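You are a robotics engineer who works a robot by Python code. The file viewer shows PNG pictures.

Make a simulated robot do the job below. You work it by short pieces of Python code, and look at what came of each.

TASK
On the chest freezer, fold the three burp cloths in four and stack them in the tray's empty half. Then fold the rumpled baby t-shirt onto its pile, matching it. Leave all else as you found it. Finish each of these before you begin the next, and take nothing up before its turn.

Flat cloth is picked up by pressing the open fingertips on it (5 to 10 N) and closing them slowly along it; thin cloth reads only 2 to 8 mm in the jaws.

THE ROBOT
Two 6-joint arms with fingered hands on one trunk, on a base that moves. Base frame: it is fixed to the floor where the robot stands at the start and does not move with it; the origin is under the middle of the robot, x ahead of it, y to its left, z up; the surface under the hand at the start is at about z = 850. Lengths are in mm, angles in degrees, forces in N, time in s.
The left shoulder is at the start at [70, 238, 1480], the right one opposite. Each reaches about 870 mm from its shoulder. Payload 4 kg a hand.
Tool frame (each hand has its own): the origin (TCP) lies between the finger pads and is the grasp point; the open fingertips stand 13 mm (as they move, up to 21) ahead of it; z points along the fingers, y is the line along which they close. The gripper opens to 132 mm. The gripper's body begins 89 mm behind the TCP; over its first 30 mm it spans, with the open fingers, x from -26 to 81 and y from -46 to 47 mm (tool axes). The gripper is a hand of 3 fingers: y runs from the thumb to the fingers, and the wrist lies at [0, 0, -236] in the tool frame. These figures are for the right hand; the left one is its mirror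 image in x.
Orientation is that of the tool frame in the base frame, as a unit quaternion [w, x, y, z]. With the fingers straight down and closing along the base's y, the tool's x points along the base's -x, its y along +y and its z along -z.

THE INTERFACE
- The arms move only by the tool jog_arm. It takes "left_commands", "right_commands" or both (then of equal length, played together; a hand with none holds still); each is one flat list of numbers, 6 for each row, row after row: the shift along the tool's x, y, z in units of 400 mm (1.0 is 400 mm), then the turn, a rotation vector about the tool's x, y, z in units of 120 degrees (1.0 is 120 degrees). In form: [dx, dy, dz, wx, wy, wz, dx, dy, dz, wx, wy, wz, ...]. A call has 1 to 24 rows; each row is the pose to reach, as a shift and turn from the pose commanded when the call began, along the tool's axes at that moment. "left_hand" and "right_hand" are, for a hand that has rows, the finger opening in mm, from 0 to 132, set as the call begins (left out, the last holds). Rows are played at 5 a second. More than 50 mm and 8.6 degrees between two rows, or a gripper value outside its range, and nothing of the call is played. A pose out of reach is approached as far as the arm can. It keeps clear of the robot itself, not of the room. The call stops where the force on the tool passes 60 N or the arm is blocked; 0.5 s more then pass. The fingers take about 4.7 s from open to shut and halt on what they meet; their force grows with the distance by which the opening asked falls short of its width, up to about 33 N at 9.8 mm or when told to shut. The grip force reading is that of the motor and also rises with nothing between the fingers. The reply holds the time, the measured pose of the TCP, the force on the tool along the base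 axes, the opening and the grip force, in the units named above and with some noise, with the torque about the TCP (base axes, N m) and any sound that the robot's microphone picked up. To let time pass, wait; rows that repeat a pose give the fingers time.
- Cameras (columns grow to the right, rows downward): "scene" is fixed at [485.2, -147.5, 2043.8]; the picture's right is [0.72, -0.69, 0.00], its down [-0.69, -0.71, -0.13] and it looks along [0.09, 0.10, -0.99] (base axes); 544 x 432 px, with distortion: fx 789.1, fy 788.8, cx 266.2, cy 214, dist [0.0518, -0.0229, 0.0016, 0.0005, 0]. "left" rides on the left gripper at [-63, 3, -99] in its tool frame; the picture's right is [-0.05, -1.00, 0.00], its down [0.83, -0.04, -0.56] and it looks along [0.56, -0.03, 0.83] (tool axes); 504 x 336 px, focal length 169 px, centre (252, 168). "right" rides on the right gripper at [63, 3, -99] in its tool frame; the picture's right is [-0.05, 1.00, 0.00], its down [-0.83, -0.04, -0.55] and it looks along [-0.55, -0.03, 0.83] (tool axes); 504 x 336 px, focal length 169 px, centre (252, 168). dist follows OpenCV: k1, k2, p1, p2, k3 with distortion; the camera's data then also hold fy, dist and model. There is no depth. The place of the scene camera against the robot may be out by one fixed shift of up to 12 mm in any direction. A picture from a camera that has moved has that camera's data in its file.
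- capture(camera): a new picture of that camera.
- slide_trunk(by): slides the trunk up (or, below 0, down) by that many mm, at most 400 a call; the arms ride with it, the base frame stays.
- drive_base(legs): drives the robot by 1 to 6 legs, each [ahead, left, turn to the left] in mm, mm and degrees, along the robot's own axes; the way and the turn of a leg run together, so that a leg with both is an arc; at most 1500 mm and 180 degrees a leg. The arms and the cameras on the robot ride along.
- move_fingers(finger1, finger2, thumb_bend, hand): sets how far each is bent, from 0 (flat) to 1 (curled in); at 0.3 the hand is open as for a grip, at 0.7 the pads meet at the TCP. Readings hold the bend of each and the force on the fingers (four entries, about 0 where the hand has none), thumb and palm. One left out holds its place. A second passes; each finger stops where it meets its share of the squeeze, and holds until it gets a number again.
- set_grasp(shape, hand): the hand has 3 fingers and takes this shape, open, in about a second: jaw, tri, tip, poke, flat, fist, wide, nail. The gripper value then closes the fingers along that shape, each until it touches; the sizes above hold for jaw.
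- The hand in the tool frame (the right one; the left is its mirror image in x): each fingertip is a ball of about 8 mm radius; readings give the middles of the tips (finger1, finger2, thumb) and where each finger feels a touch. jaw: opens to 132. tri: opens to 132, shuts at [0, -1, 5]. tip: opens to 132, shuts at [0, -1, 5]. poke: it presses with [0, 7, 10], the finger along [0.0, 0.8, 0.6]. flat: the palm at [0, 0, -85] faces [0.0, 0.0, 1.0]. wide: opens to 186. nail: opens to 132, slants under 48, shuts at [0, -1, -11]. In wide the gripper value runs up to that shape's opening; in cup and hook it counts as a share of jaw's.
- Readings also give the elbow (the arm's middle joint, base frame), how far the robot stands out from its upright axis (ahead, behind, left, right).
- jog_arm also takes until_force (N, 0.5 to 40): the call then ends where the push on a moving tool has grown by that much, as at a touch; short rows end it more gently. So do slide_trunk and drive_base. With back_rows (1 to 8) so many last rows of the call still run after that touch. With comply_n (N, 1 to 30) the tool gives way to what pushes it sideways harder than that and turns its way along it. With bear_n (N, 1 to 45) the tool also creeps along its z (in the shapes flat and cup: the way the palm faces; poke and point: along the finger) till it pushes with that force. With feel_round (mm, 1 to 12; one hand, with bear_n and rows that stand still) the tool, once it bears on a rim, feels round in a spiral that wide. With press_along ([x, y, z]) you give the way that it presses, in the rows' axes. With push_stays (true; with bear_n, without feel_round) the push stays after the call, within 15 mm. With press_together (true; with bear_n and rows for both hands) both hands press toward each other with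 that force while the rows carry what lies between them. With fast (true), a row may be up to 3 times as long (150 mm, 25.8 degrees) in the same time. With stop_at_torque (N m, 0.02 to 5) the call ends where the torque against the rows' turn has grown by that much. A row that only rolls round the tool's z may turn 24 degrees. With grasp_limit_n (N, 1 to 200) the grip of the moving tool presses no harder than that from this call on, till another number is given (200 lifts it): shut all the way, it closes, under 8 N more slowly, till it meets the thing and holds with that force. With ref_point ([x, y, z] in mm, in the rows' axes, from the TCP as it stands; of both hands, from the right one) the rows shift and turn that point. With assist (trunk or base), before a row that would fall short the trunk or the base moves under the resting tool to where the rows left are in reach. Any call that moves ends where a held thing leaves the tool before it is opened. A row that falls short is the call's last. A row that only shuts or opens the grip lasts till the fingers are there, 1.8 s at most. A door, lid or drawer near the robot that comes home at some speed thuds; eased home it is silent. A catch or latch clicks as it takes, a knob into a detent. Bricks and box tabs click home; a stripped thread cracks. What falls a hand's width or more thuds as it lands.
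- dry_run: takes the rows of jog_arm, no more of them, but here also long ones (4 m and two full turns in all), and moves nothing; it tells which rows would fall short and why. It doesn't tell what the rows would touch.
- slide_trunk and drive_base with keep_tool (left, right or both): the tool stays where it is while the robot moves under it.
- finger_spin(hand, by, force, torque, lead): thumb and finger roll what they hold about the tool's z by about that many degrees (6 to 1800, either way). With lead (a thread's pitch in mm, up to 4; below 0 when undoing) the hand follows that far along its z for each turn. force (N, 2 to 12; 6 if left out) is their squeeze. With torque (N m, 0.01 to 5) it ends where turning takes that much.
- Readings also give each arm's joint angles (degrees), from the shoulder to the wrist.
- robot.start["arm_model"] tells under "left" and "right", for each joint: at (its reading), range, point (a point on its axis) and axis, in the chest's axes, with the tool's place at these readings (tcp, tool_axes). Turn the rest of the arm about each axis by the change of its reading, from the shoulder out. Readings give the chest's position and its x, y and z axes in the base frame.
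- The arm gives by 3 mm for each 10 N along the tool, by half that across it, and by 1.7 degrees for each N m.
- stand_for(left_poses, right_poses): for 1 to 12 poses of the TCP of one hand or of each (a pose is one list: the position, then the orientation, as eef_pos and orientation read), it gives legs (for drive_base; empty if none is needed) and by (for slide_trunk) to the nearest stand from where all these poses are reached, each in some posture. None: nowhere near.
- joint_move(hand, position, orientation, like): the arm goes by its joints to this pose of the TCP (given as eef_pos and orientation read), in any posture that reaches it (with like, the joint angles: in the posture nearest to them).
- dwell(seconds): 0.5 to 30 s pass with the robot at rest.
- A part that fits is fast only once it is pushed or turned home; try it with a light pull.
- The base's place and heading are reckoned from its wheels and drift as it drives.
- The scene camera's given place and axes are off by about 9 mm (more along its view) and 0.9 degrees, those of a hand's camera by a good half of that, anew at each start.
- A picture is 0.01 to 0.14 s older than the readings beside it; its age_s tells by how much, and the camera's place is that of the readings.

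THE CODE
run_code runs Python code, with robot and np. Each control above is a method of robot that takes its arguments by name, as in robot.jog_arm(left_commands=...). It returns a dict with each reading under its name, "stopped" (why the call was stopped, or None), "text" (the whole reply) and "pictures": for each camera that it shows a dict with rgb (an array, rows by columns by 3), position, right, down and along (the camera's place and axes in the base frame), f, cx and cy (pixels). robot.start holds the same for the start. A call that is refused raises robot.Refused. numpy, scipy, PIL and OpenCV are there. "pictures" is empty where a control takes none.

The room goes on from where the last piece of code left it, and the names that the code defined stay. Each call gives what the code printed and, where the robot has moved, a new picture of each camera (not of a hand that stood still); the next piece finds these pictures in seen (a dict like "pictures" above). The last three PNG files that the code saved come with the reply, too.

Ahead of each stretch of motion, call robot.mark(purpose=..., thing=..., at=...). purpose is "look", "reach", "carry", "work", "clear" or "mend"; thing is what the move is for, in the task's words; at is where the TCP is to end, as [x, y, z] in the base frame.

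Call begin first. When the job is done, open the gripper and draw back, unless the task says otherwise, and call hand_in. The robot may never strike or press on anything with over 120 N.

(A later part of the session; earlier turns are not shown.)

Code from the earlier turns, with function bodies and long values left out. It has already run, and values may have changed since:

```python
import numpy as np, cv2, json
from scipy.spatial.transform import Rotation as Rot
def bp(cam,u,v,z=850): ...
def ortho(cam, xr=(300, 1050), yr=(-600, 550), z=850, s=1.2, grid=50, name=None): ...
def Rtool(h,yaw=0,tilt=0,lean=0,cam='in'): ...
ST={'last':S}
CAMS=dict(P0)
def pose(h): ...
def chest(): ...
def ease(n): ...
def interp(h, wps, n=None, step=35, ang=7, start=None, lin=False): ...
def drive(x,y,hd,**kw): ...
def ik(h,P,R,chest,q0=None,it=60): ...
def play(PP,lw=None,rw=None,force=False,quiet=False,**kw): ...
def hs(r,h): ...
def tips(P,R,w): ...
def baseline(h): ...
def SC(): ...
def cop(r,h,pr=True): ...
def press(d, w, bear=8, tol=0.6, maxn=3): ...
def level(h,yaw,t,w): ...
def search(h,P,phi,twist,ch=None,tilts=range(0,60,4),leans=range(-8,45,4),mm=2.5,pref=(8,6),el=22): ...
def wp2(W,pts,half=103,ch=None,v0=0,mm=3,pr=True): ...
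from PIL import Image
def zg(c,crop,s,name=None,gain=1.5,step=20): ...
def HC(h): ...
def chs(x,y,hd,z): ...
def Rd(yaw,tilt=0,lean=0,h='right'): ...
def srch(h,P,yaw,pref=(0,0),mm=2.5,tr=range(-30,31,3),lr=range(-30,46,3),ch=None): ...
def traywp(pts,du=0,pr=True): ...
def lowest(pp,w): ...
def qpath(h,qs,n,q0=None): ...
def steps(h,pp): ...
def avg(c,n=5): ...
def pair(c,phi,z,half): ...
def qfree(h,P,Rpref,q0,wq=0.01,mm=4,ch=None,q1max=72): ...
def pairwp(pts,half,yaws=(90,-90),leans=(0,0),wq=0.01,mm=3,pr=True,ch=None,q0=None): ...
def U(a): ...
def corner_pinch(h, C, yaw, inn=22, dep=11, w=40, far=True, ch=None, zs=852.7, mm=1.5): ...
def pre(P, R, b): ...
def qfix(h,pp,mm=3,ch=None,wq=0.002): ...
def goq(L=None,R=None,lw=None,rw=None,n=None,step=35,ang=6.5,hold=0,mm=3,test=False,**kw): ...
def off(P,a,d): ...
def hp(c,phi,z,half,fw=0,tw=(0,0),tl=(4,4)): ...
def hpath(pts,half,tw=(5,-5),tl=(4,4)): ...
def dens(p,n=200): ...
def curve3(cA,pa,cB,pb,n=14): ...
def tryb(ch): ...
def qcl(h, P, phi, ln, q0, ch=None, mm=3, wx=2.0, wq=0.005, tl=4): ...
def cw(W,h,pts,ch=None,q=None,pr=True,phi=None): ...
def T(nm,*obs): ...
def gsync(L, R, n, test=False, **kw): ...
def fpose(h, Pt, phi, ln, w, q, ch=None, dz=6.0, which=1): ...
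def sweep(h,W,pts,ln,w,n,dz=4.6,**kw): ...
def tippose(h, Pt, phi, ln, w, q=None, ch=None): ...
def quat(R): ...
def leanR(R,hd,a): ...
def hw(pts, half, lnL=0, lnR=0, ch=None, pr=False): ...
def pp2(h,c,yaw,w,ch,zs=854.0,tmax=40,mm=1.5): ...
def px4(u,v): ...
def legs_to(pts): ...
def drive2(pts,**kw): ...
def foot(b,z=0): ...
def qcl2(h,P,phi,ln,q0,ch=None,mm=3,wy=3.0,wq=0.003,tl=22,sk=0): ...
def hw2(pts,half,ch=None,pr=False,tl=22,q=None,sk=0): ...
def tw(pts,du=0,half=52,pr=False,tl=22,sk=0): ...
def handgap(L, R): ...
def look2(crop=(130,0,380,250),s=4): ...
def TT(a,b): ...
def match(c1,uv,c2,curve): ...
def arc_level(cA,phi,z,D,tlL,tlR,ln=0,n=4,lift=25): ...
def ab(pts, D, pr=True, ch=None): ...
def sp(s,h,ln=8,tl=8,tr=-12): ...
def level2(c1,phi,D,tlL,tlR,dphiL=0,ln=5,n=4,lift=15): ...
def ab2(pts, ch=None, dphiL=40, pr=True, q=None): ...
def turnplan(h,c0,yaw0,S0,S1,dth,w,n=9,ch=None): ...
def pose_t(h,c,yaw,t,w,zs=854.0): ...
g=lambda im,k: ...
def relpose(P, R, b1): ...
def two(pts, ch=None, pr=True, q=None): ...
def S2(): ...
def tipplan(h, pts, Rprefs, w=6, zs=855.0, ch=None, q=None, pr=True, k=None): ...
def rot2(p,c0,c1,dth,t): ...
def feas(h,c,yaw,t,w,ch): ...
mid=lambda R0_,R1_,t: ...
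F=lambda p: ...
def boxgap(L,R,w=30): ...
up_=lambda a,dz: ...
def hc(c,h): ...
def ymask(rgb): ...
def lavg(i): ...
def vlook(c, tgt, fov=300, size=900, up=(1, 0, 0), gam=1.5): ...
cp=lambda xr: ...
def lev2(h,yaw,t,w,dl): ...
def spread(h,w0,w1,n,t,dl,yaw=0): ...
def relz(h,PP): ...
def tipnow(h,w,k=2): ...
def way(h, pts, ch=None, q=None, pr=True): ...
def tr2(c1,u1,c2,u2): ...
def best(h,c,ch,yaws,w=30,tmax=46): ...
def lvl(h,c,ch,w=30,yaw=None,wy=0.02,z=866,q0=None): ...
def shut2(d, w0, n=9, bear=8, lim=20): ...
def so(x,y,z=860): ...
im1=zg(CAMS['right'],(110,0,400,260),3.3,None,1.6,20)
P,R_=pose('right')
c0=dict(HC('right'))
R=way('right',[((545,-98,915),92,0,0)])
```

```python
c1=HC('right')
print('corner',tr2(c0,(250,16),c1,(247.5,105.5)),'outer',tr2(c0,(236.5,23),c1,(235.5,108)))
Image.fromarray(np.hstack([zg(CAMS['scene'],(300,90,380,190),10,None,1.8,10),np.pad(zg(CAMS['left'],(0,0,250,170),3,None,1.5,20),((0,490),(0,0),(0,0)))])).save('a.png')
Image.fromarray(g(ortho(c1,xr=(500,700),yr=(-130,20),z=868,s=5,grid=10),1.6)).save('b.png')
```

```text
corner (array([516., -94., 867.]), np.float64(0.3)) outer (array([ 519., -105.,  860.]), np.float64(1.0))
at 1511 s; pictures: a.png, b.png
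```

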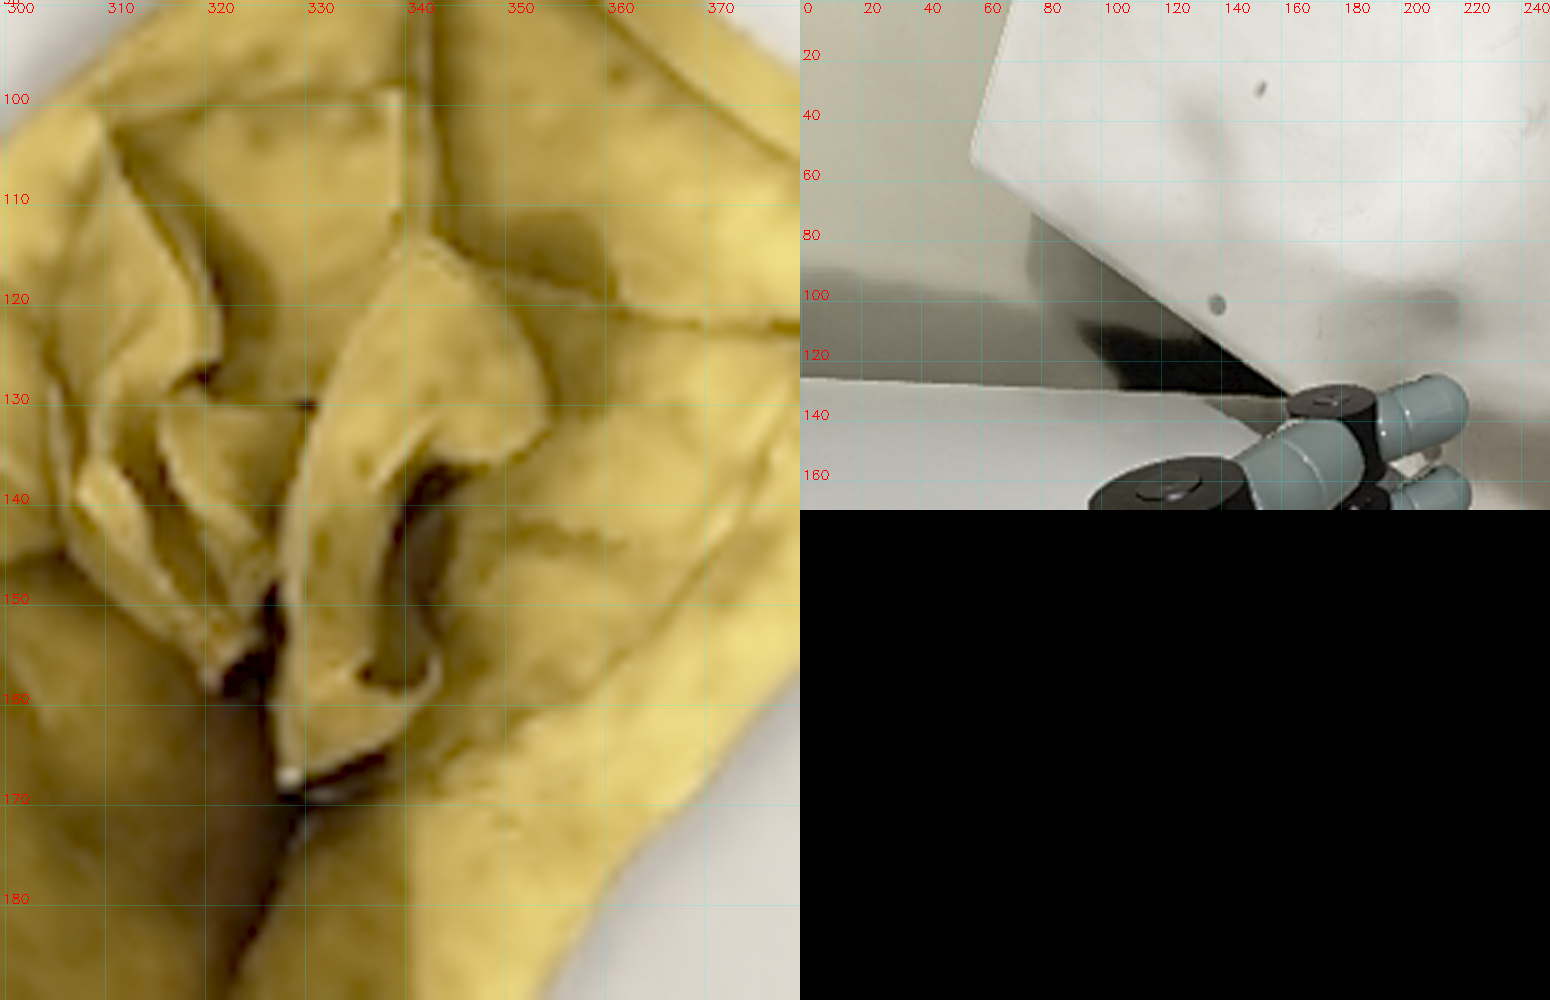

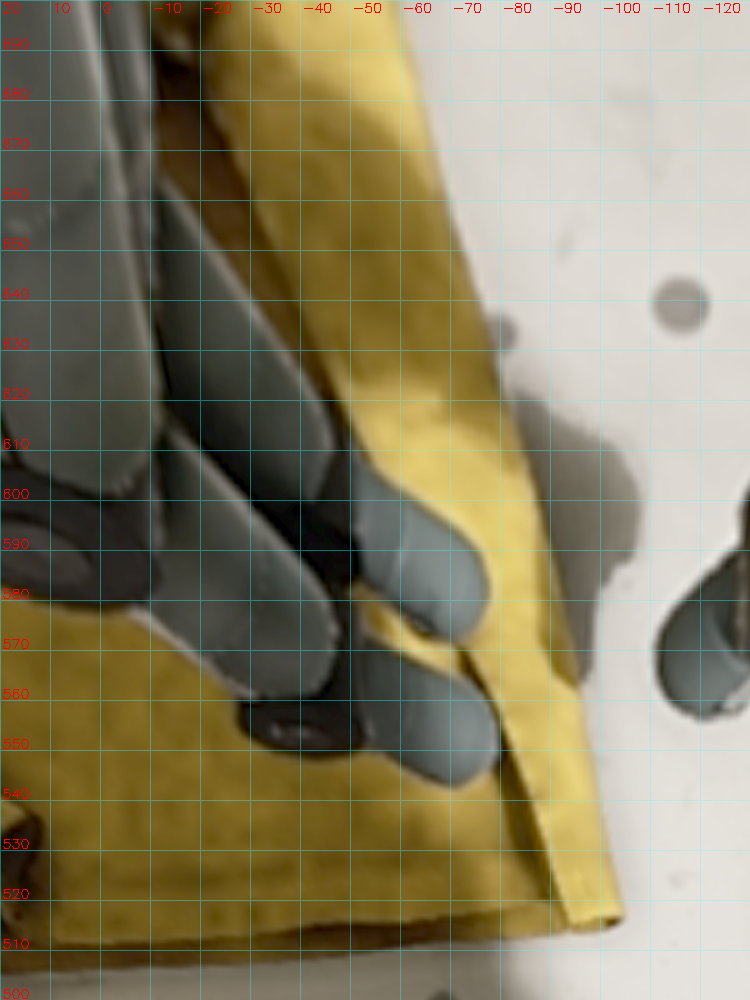

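```python
(P,R),=way('right',[((538,-93,866),99,0,0)]); W=16
T=tips(P,R,W); P[2]+=859.3-T[2,2]; print(tips(P,R,W).round(1))
r=goq(None,[up_((P,R),20),up_((P,R),6)],rw=W,step=12,quiet=True)
baseline('right')
r=play({'right':interp('right',[(P+[0,0,1],R)],2)+[(P+[0,0,1],R)]*3},quiet=True,bear_n=4); cop(r,'right')
avg('right',4); im1=zg(CAMS['right'],(180,90,320,220),5,None,1.7,20)
robot.mark(purpose='work',thing='baby t-shirt: fold its right hem corner over the back',at=[533.,-30.,875.])
r=shut2({'right':(0,0)},W,n=7,bear=4)
avg('right',4); im2=zg(CAMS['right'],(180,90,320,220),5,None,1.7,20)
R=way('right',[((537,-91,878),99,0,0),((536,-78,892),97,0,0),((534,-58,893),95,0,0)])
r=goq(None,R,step=7,quiet=True); hs(r,'right')
avg('right',4); Image.fromarray(np.hstack([im1,im2,zg(CAMS['right'],(180,90,320,220),5,None,1.7,20)])).save('a.png')
avg('scene',6); Image.fromarray(g(ortho(HC('right'),xr=(490,760),yr=(-130,100),z=860,s=4,grid=20),1.6)).save('b.png')
```

```text
r [538. -93. 866.] [-2, -6, 0, 104, 0, -103, -83] 6 [-0.04  0.09 -1.  ]
[[ 523.6  -78.1  861.6]
 [ 546.9  -74.5  861. ]
 [ 540.4 -108.9  859.3]]
   right cop -24.9 Fz -6.6 z 866.6 lean 5.3 w 15.8 ff [0.0, 0.0, 0.0, 0.0, 6.2, 0.1]
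right [538.5, -92.6, 867.2] F [0.4, 0.3, 3.1] w 0.0 gf 19.7 ff [0.1, 0.1, 0.0, 0.0, 0.1, 0.0] tips [[12.0, 4.7, 6.5], [-11.9, 6.7, 6.7], [0.1, -7.0, 4.8]] touch None
r [537. -91. 878.] [-2, -6, 0, 105, 0, -105, -82] 6 [-0.04  0.1  -0.99]
r [536. -78. 892.] [-1, -6, 0, 106, 4, -107, -79] 10 [-0.06  0.15 -0.99]
r [534. -58. 893.] [0, -6, 0, 105, 9, -106, -76] 14 [-0.09  0.23 -0.97]
right [533.5, -57.6, 890.8] F [-0.3, -0.2, -0.9] w 0.0 gf 20.4 ff [0.0, 0.0, 0.0, 0.0, 0.1, 0.0] tips [[12.0, 4.7, 6.5], [-11.9, 5.3, 5.5], [0.1, -7.0, 4.8]] touch None
at 1518 s; pictures: scene, right, b.png
```

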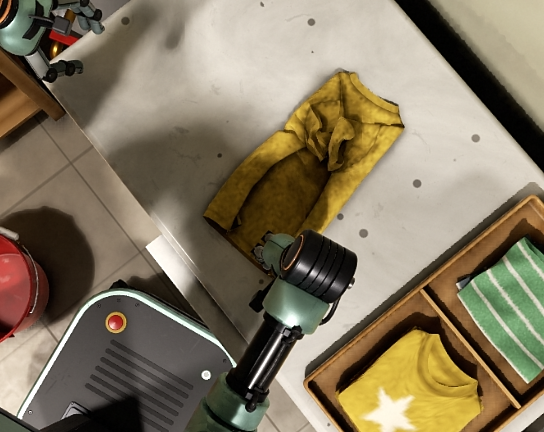

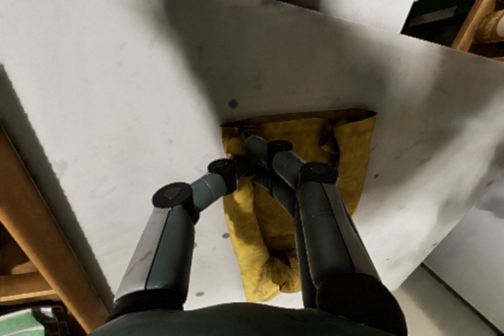

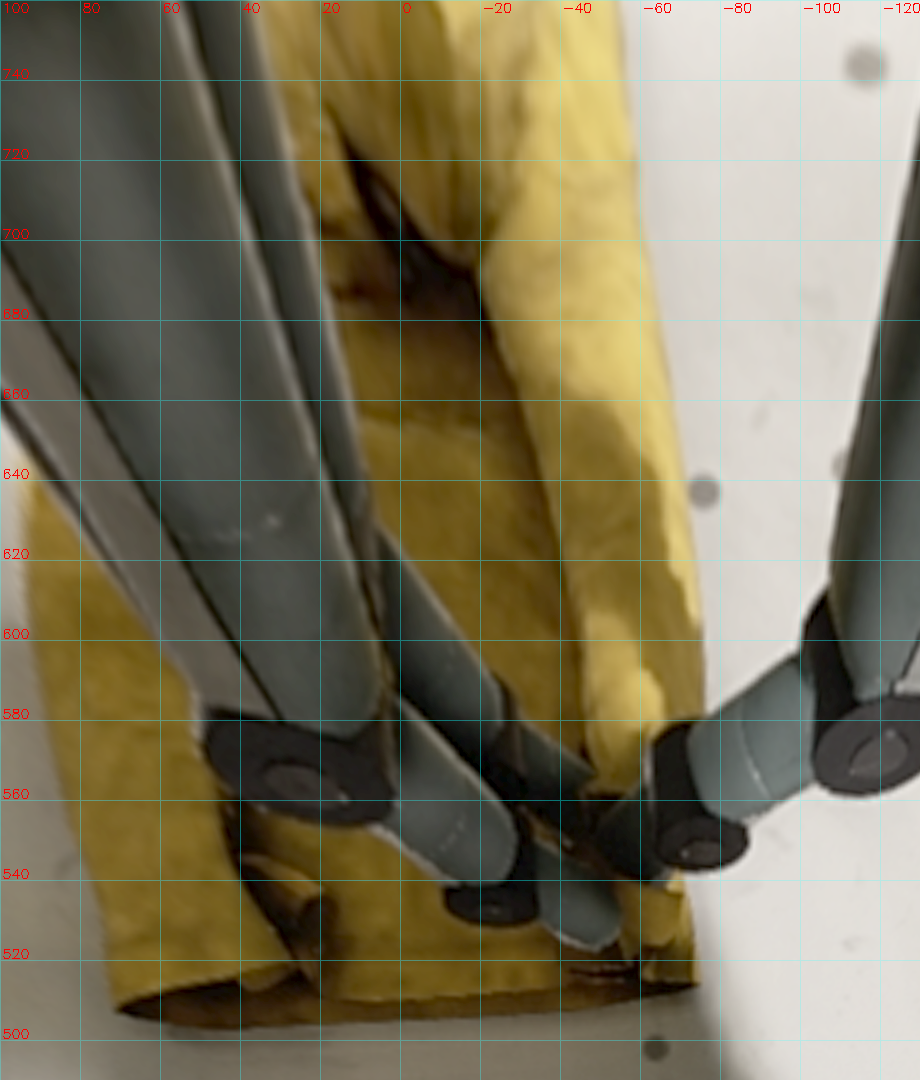

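```python
R=way('right',[((532,-45,884),94,0,0),((531,-35,874),93,0,0)]); print(tips(*R[-1],0).round(),tips(*R[-1],16).round())
r=goq(None,R,step=6,quiet=True,hold=1)
P,R_=pose('right')
robot.mark(purpose='clear',thing='baby t-shirt: right hem corner',at=[600.,-90.,950.])
r=play({'right':[(P,R_),(P+[0,2,1],R_),(P+[0,5,3],R_),(P+[0,9,7],R_)]},rw=16,quiet=True,force=True)
R=way('right',[((534,-22,900),92,0,0),((560,-50,935),65,10,0),((640,-90,945),10,28,10)],pr=False)
r=goq(None,R,step=22,ang=7.5,quiet=True)
avg('right',6); avg('scene',6)
Image.fromarray(zg(CAMS['right'],(100,10,400,200),5,None,1.6,20)).save('a.png')
Image.fromarray(g(ortho(S2(),xr=(480,860),yr=(-220,200),z=857,s=3,grid=20),1.3)).save('b.png')
```

```text
r [532. -45. 884.] [0, -6, 0, 103, 12, -104, -75] 17 [-0.11  0.28 -0.95]
r [531. -35. 874.] [0, -6, 0, 100, 14, -102, -74] 19 [-0.12  0.31 -0.94]
[[518. -26. 873.]
 [542. -25. 871.]
 [531. -42. 867.]] [[518. -19. 876.]
 [542. -17. 873.]
 [531. -49. 865.]]
at 1525 s; pictures: scene, right, a.png, b.png
```

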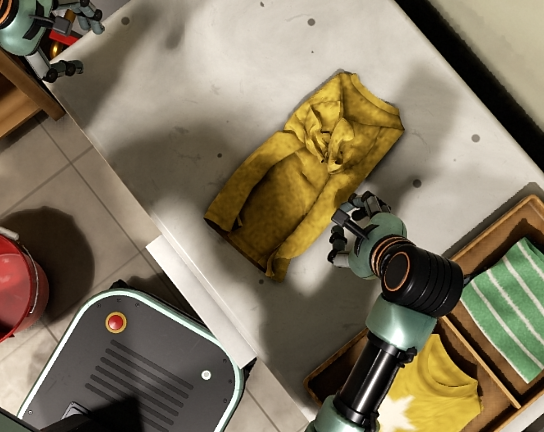

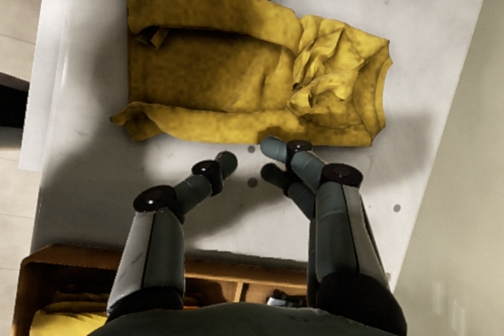

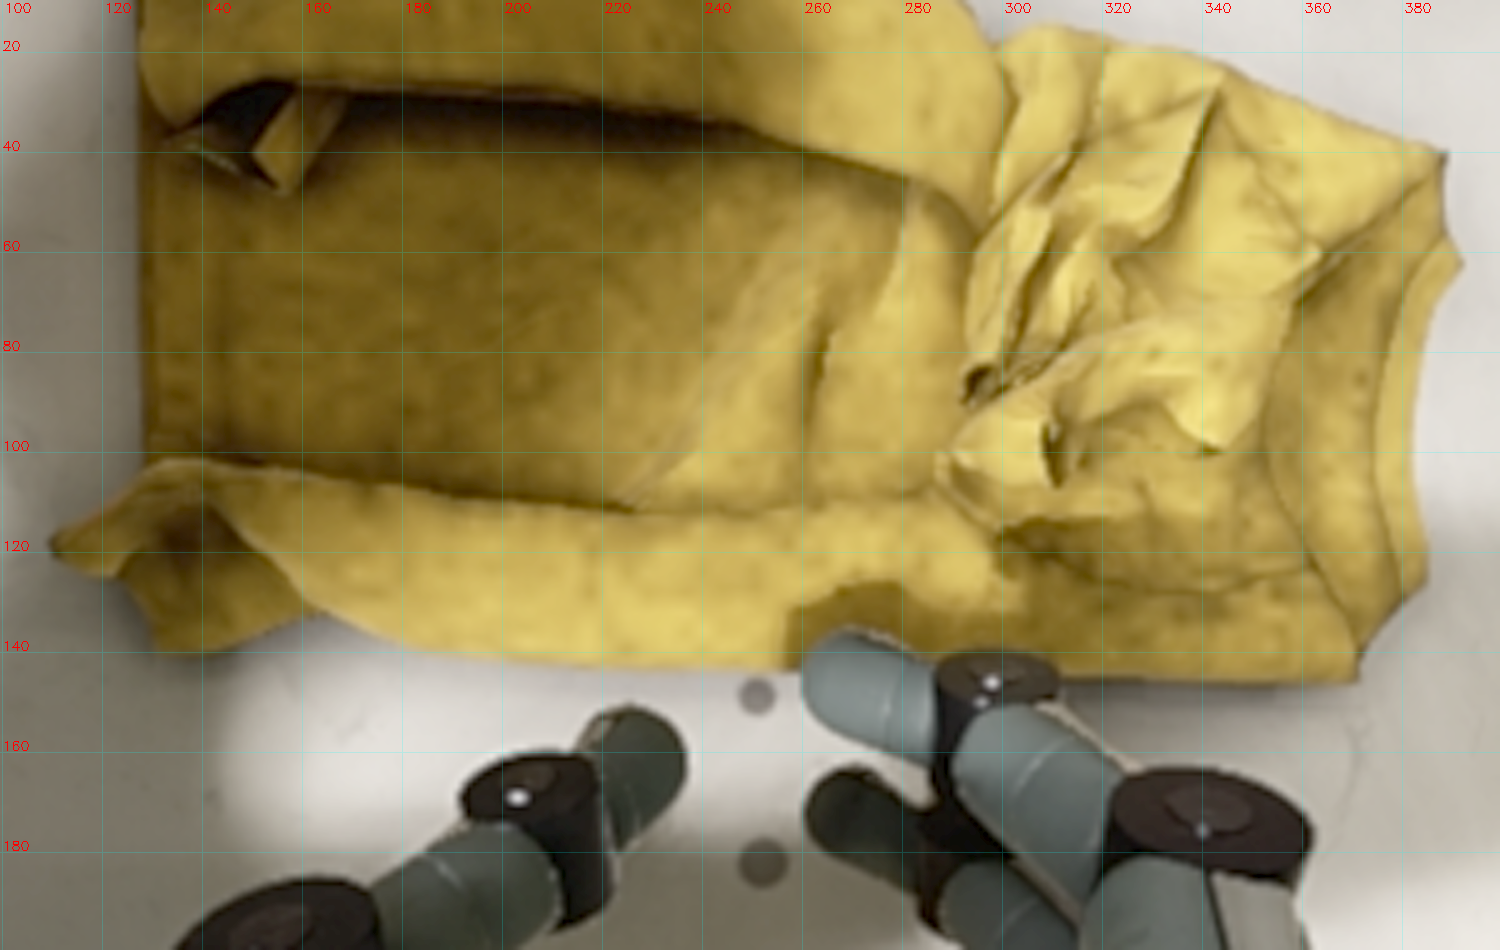

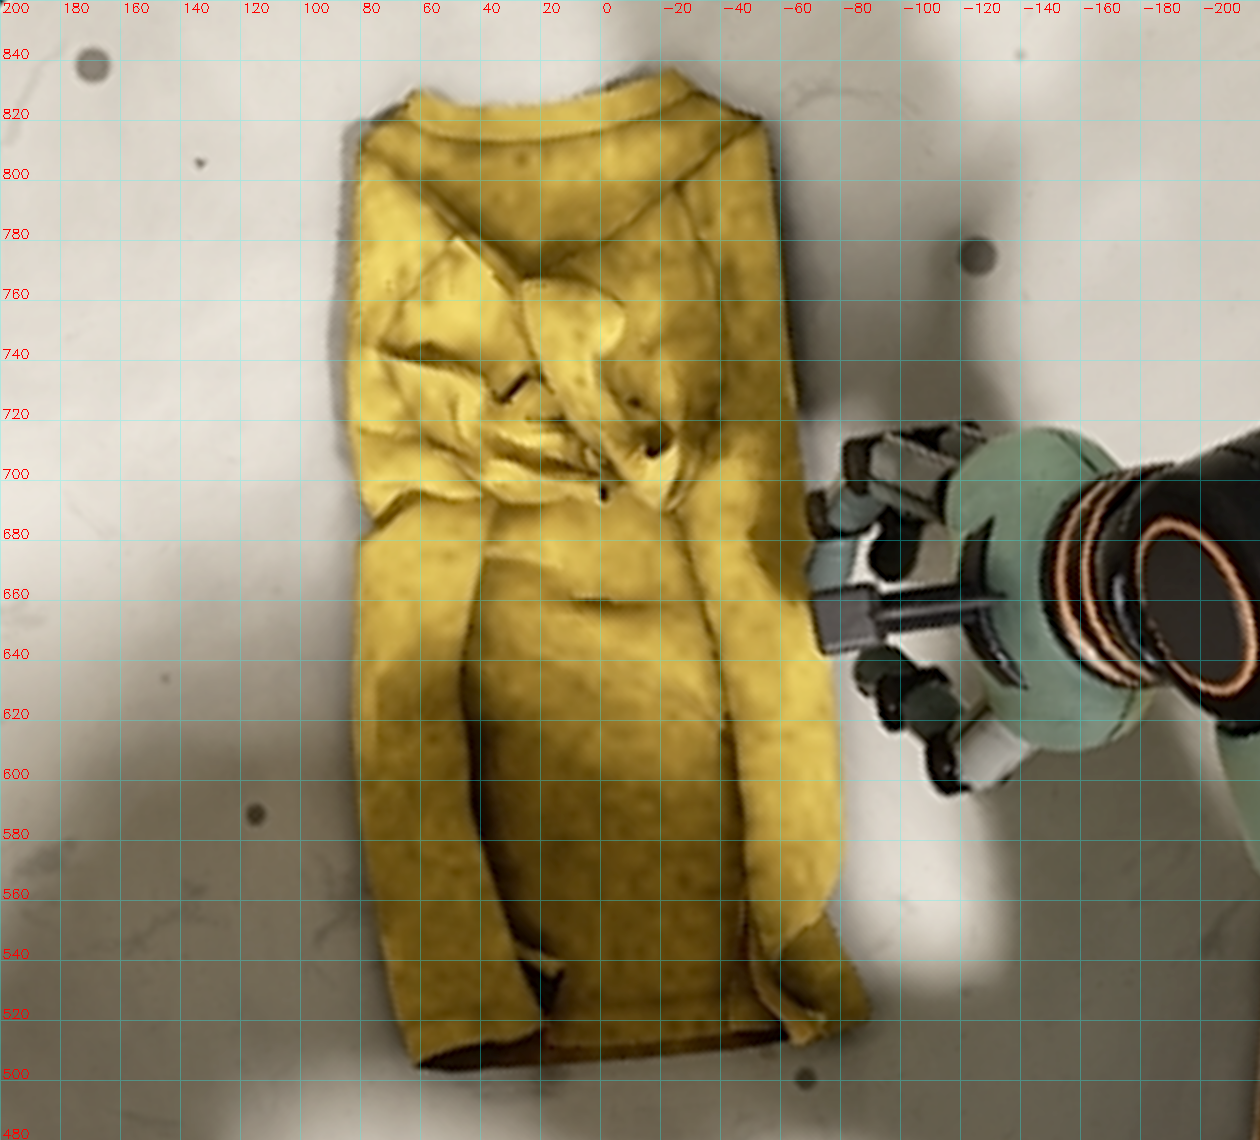

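```python
cr=HC('right')
for n,u,s in (('cuff tip',(343,99),(750,-7)),('cuff low',(310,106),(709,-18)),('cuff front',(287,102),(691,-22)),('left tip',(294,88),(696,-1)),('left peak',(343,24),(742,72)),('left shoulder',(389,41),(812,79)),('collar L',(392,62),(830,62)),('hem corner',(109,119),(514,-68)),('L hem',(157,48),(538,13))):
    print(n,tr2(cr,u,S2(),so(*s,857)))
print('lid dot',bp(cr,251,149,z=851).round(),bp(cr,252,182,z=851).round())
```

```text
cuff tip (array([743.,  -9., 883.]), np.float64(0.9))
cuff low (array([705., -21., 883.]), np.float64(3.5))
cuff front (array([685., -22., 876.]), np.float64(6.0))
left tip (array([693.,  -1., 866.]), np.float64(3.3))
left peak (array([734.,  70., 878.]), np.float64(6.0))
left shoulder (array([809.,  80., 861.]), np.float64(4.1))
collar L (array([831.,  65., 849.]), np.float64(4.1))
hem corner (array([513., -69., 883.]), np.float64(1.2))
L hem (array([538.,  13., 859.]), np.float64(1.8))
lid dot [653. -76. 851.] [ 660. -117.  851.]
at 1525 s; pictures: none, as the robot has not moved
```

```python
def rotplan(c0,c1,y0,y1,n,lean=2.0,z=866,ch=None,pr=True,ex=2):
    out=[];q=np.array([20,-5,0,80,0,-100,15-y0],float); ms=[]
    for t in np.r_[0,ease(n)]:
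        c=np.array(c0)+(np.array(c1)-c0)*np.array([t,t**ex]); R=Rtool('right',y0+(y1-y0)*t,0,lean); P=np.r_[c,z]
        q,e,m=ik('right',P,R,ch or chest(),q); ms.append((round(m,1),round(e,1))); out.append((P,R))
    if pr: print(min(ms),max(e for m,e in ms),q.round())
    return out
b=ST['last']['robot x, y, heading']; print(b)
for hd in (16.6,21,24):
  for z in (1385,1430):
    for c1 in ((617,-20),(617,-45)):
        print(hd,z,c1,end=' '); rotplan((670,6),c1,-4,168,12,ch=chs(b[0],b[1],hd,z))
```

```text
[102.1, -28.7, 16.6]
16.6 1385 (617, -20) (-3.8, 0.0) 0.0 [  16.  -14.    0.   80.  -12.  -98. -149.]
16.6 1385 (617, -45) (-3.2, 0.0) 0.0 [  14.  -11.    0.   83.   -9. -100. -150.]
16.6 1430 (617, -20) (-2.4, 0.0) 0.0 [  16.  -12.    0.   72.  -11.  -90. -148.]
16.6 1430 (617, -45) (-1.7, 0.0) 0.0 [  14.   -9.    0.   75.   -8.  -92. -149.]
21 1385 (617, -20) (0.8, 0.0) 0.0 [  13.   -9.    0.   85.   -7. -100. -146.]
21 1385 (617, -45) (0.9, 0.0) 0.0 [  11.   -5.    0.   88.   -4. -101. -147.]
21 1430 (617, -20) (1.7, 0.0) 0.0 [  13.   -8.    0.   77.   -6.  -92. -145.]
21 1430 (617, -45) (1.8, 0.0) 0.0 [  11.   -5.    0.   80.   -4.  -93. -146.]
24 1385 (617, -20) (4.2, 0.0) 0.0 [  11.   -5.    0.   88.   -4. -101. -144.]
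24 1385 (617, -45) (4.2, 0.0) 0.0 [   9.   -1.    0.   91.   -0. -102. -144.]
24 1430 (617, -20) (4.7, 0.0) 0.0 [  11.   -4.    0.   80.   -3.  -93. -143.]
24 1430 (617, -45) (4.8, 0.0) 0.0 [   9.   -1.    0.   83.   -0.  -94. -144.]
at 1525 s; pictures: none, as the robot has not moved
```

```python
robot.mark(purpose='reach',thing='baby t-shirt: middle of the folded strip, to turn it',at=[668.,9.,866.])
r=drive(97,-30,23.5)
PL0=rotplan((668,9),(617,-18),4,176,24,lean=2.0,z=867)
P,R=PL0[0]
r=goq(None,[(P+[0,0,62],R),(P+[0,0,45],R)],rw=130,n=14,quiet=True,hold=4); hs(r,'right')
r=goq(None,[(P+[0,0,10],R)],n=5,quiet=True)
ys=press({'right':(P,R)},130,bear=7,tol=0.5,maxn=4); hs(ST['last'],'right')
avg('right',4); avg('scene',4)
Image.fromarray(zg(CAMS['right'],(60,0,440,260),4,None,1.6,20)).save('a.png')
```

```text
t 1526.8 stopped None
  left [490.7, 375.7, 1024.8] F [0.3, -0.3, 0.5] w 41.6 gf 0.0 q [16.8, 14.0, 0.0, 106.0, 37.0, -105.9, 20.2]
  right [638.0, -26.5, 945.1] F [-0.3, 0.0, -0.9] w 16.9 gf 0.1 q [7.3, 15.8, 0.0, 101.0, 41.9, -92.9, 11.6]
[96.7, -31.3, 23.4] [98.8, -29.8, 1384.9]
(3.5, 0.0) 0.0 [  14.   -6.    0.   85.   -5. -101. -152.]
right [668.1, 8.5, 911.7] F [-0.3, -0.3, -0.8] w 130.0 gf 0.0 ff [0.0, 0.0, 0.0, 0.0, 0.0, 0.0] tips [[12.0, 72.8, 5.0], [-12.3, 72.3, 4.5], [-0.4, -75.1, 3.5]] touch None
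   right cop -32.3 Fz -8.0 z 867.3 lean 1.9 w 131.5 ff [0.0, 0.0, 0.1, 0.0, 0.1, 0.0]
right [668.7, 8.8, 867.3] F [-0.6, -2.0, 7.5] w 131.5 gf 0.0 ff [0.0, 0.0, 0.1, 0.0, 0.1, 0.0] tips [[12.0, 72.8, 5.0], [-11.3, 73.2, 4.6], [-0.4, -75.1, 3.5]] touch [None, None, [-4.9, -18.7, 14.3]]
at 1534 s; pictures: scene, right, left, a.png
```

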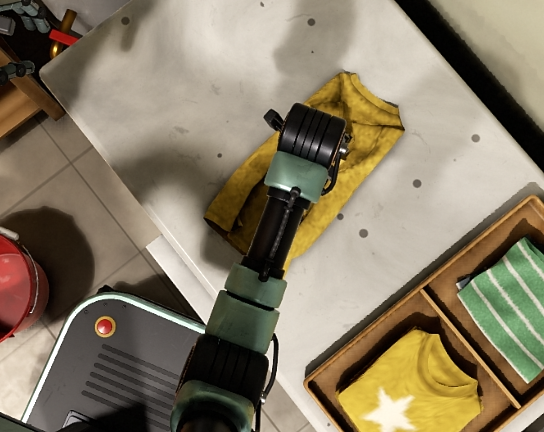

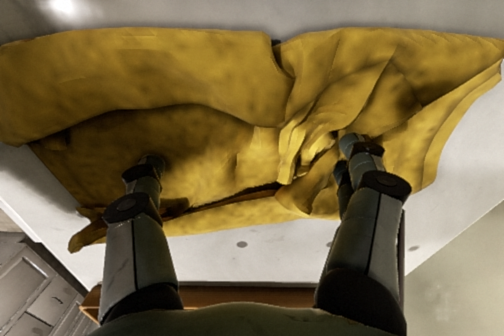

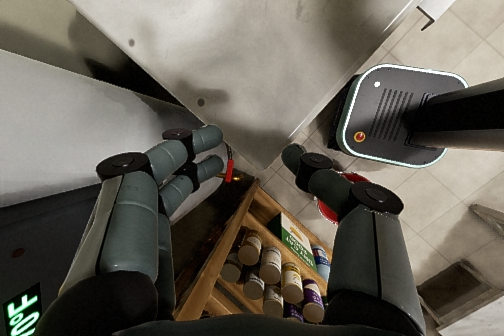

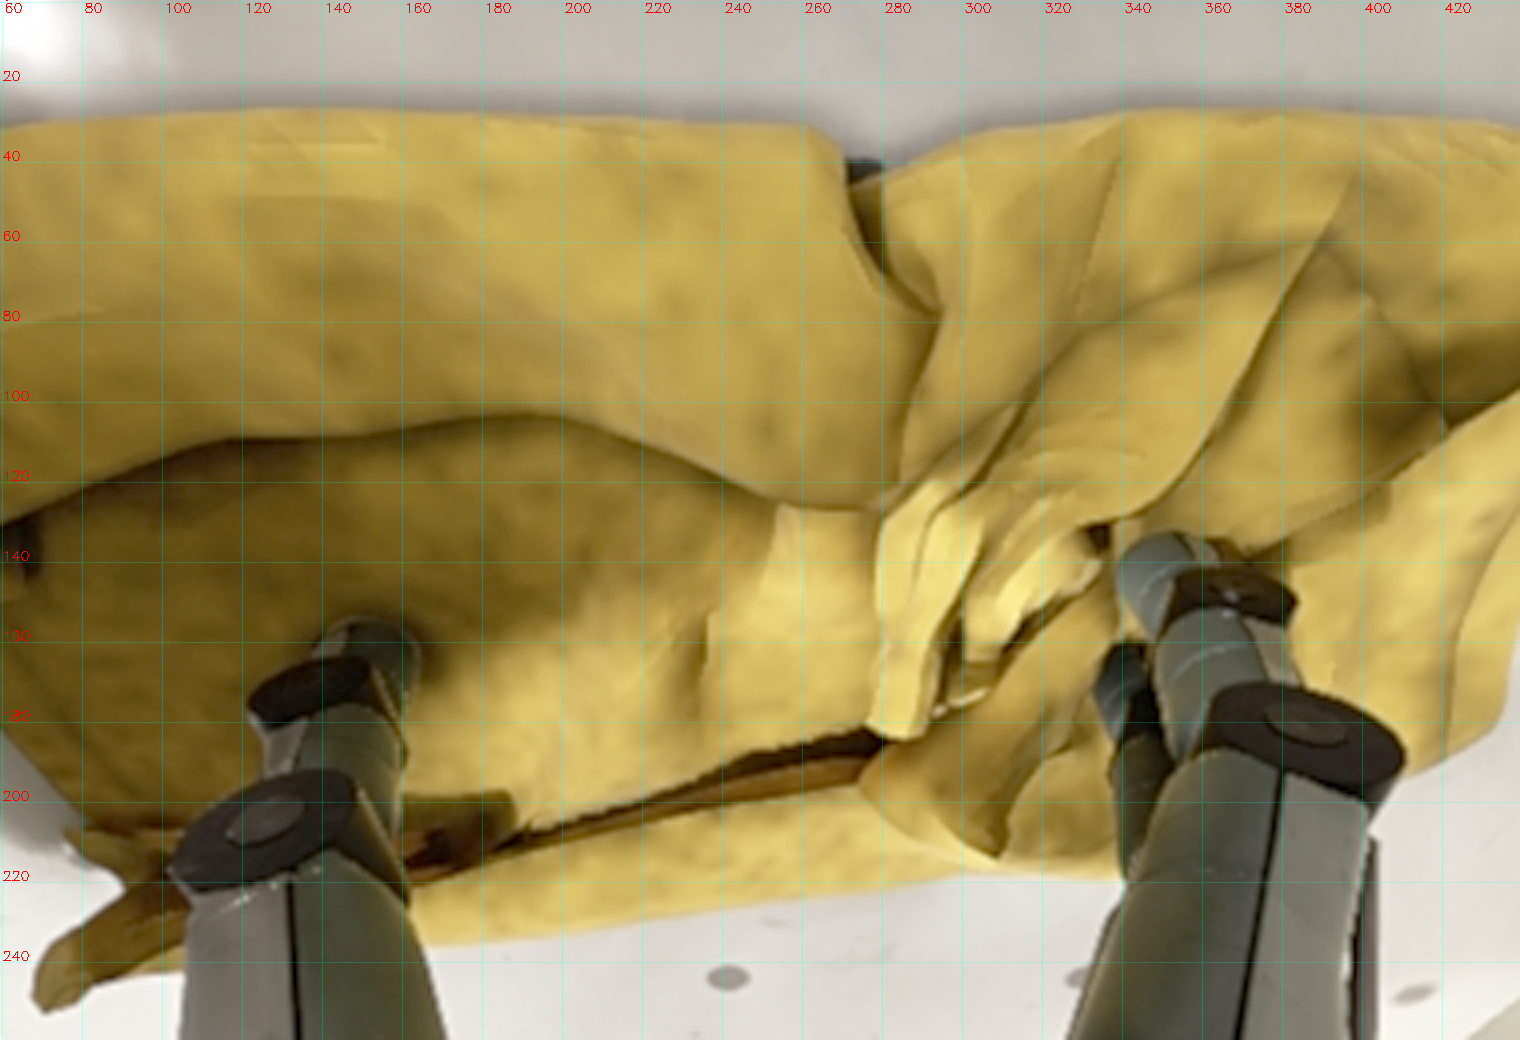

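```python
PL0=rotplan((668.7,8.8),(617,-18),4,176,30,lean=1.6,z=867.3)
print(max(np.degrees(Rot.from_matrix(a[1]@b[1].T).magnitude()) for a,b in zip(PL0,PL0[1:])))
robot.mark(purpose='work',thing='baby t-shirt: turn the folded strip end for end',at=[617.,-18.,867.])
r=play({'right':PL0[1:12]},quiet=True,bear_n=6); cop(r,'right'); hs(r,'right')
avg('right',4); avg('scene',4)
Image.fromarray(zg(CAMS['right'],(0,0,504,280),3.2,None,1.6,20)).save('a.png')
Image.fromarray(g(ortho(S2(),xr=(430,860),yr=(-230,220),z=857,s=2.6,grid=20),1.3)).save('b.png')
```

```text
(3.6, 0.0) 0.0 [  14.   -6.    0.   85.   -5. -101. -152.]
7.160296296296326
   right cop -14.6 Fz -7.2 z 867.0 lean 1.7 w 130.7 ff [0.0, 0.0, 0.1, 0.0, 0.1, 0.0]
right [651.2, 6.3, 867.0] F [-0.1, -0.4, 6.7] w 130.7 gf 0.1 ff [0.0, 0.0, 0.1, 0.0, 0.1, 0.0] tips [[12.0, 72.8, 5.0], [-11.3, 73.2, 4.6], [-0.4, -75.1, 3.5]] touch None
at 1537 s; pictures: scene, right, a.png, b.png
```

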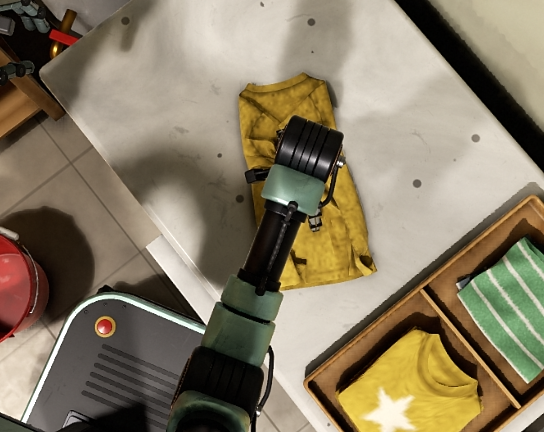

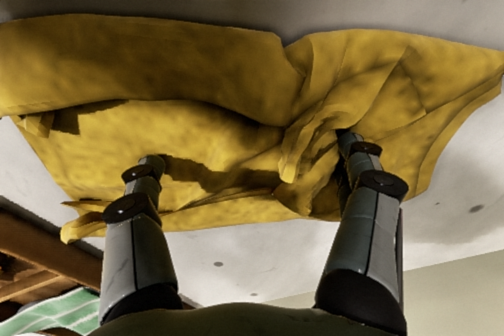

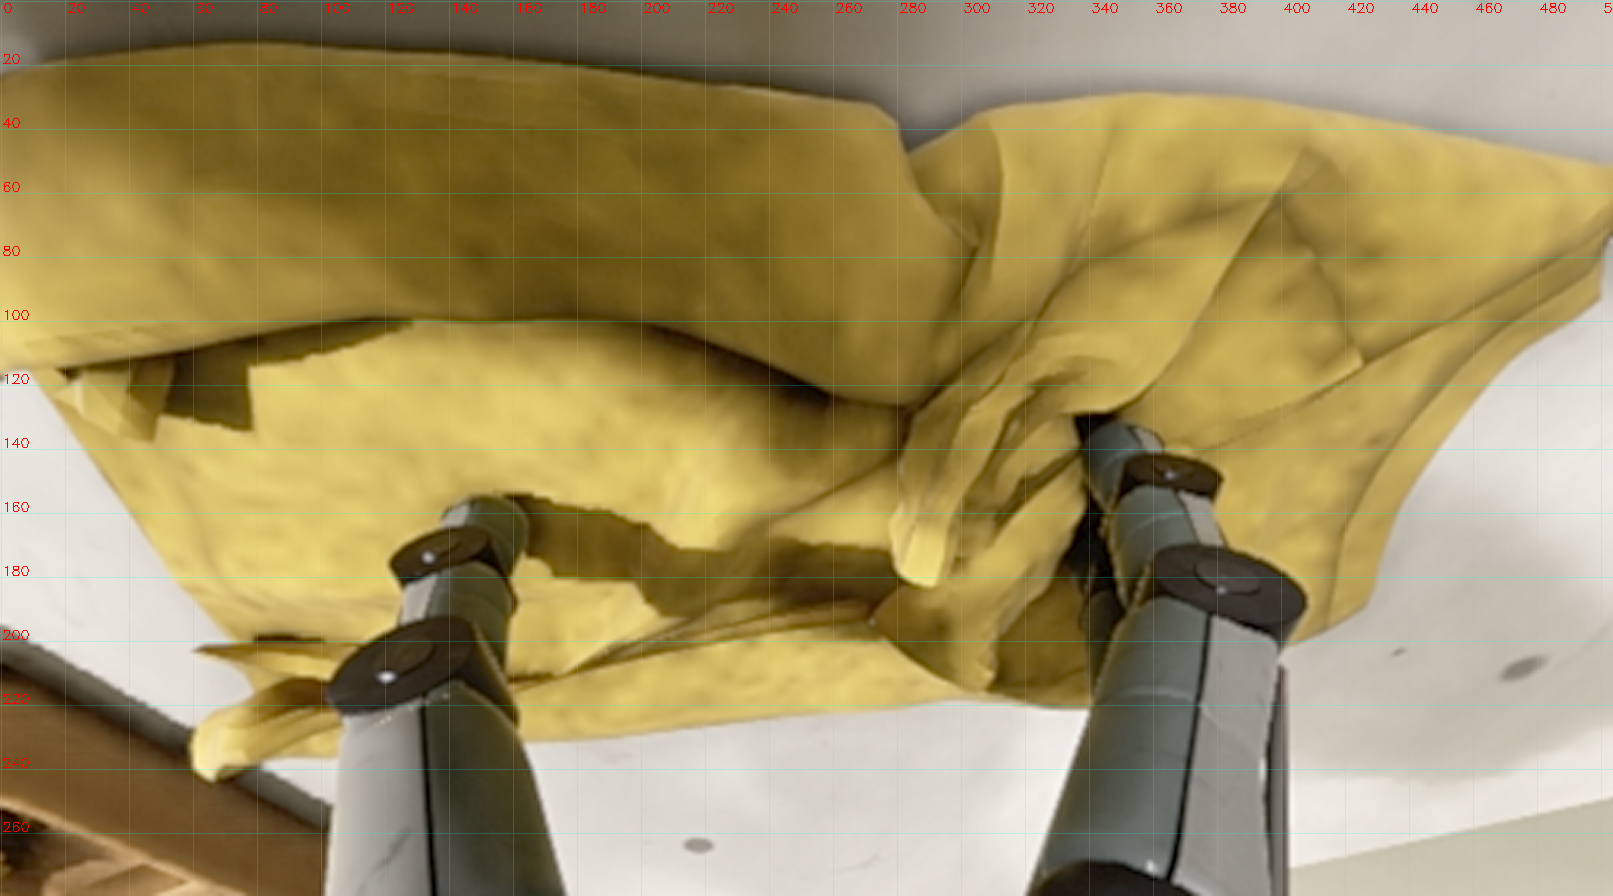

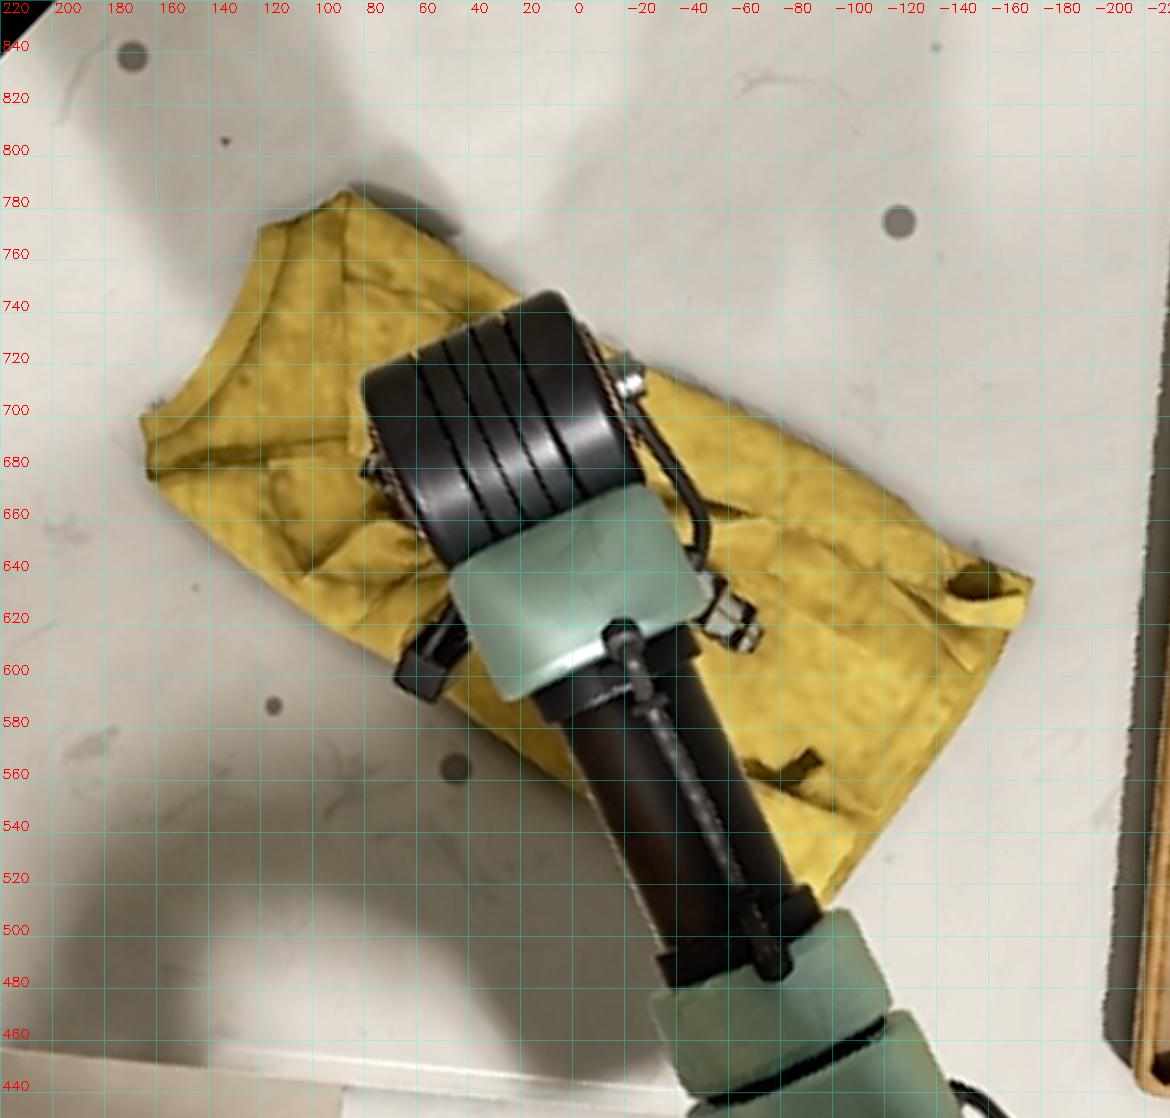

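```python
r=play({'right':PL0[12:]},quiet=True,bear_n=6); cop(r,'right'); hs(r,'right')
avg('right',4); avg('scene',4)
Image.fromarray(zg(CAMS['right'],(0,0,504,280),3.2,None,1.6,20)).save('a.png')
Image.fromarray(g(ortho(S2(),xr=(410,840),yr=(-230,220),z=857,s=2.6,grid=20),1.3)).save('b.png')
```

```text
right cop -0.3 Fz -6.2 z 867.1 lean 1.5 w 130.0 ff [0.0, 0.0, 0.0, 0.1, 0.1, 0.1]
right [617.2, -18.6, 867.1] F [0.3, -0.1, 5.7] w 130.0 gf 0.0 ff [0.0, 0.0, 0.0, 0.1, 0.1, 0.1] tips [[12.0, 72.8, 5.0], [-11.3, 73.2, 4.6], [0.5, -74.2, 4.4]] touch None
at 1542 s; pictures: scene, right, a.png, b.png
```

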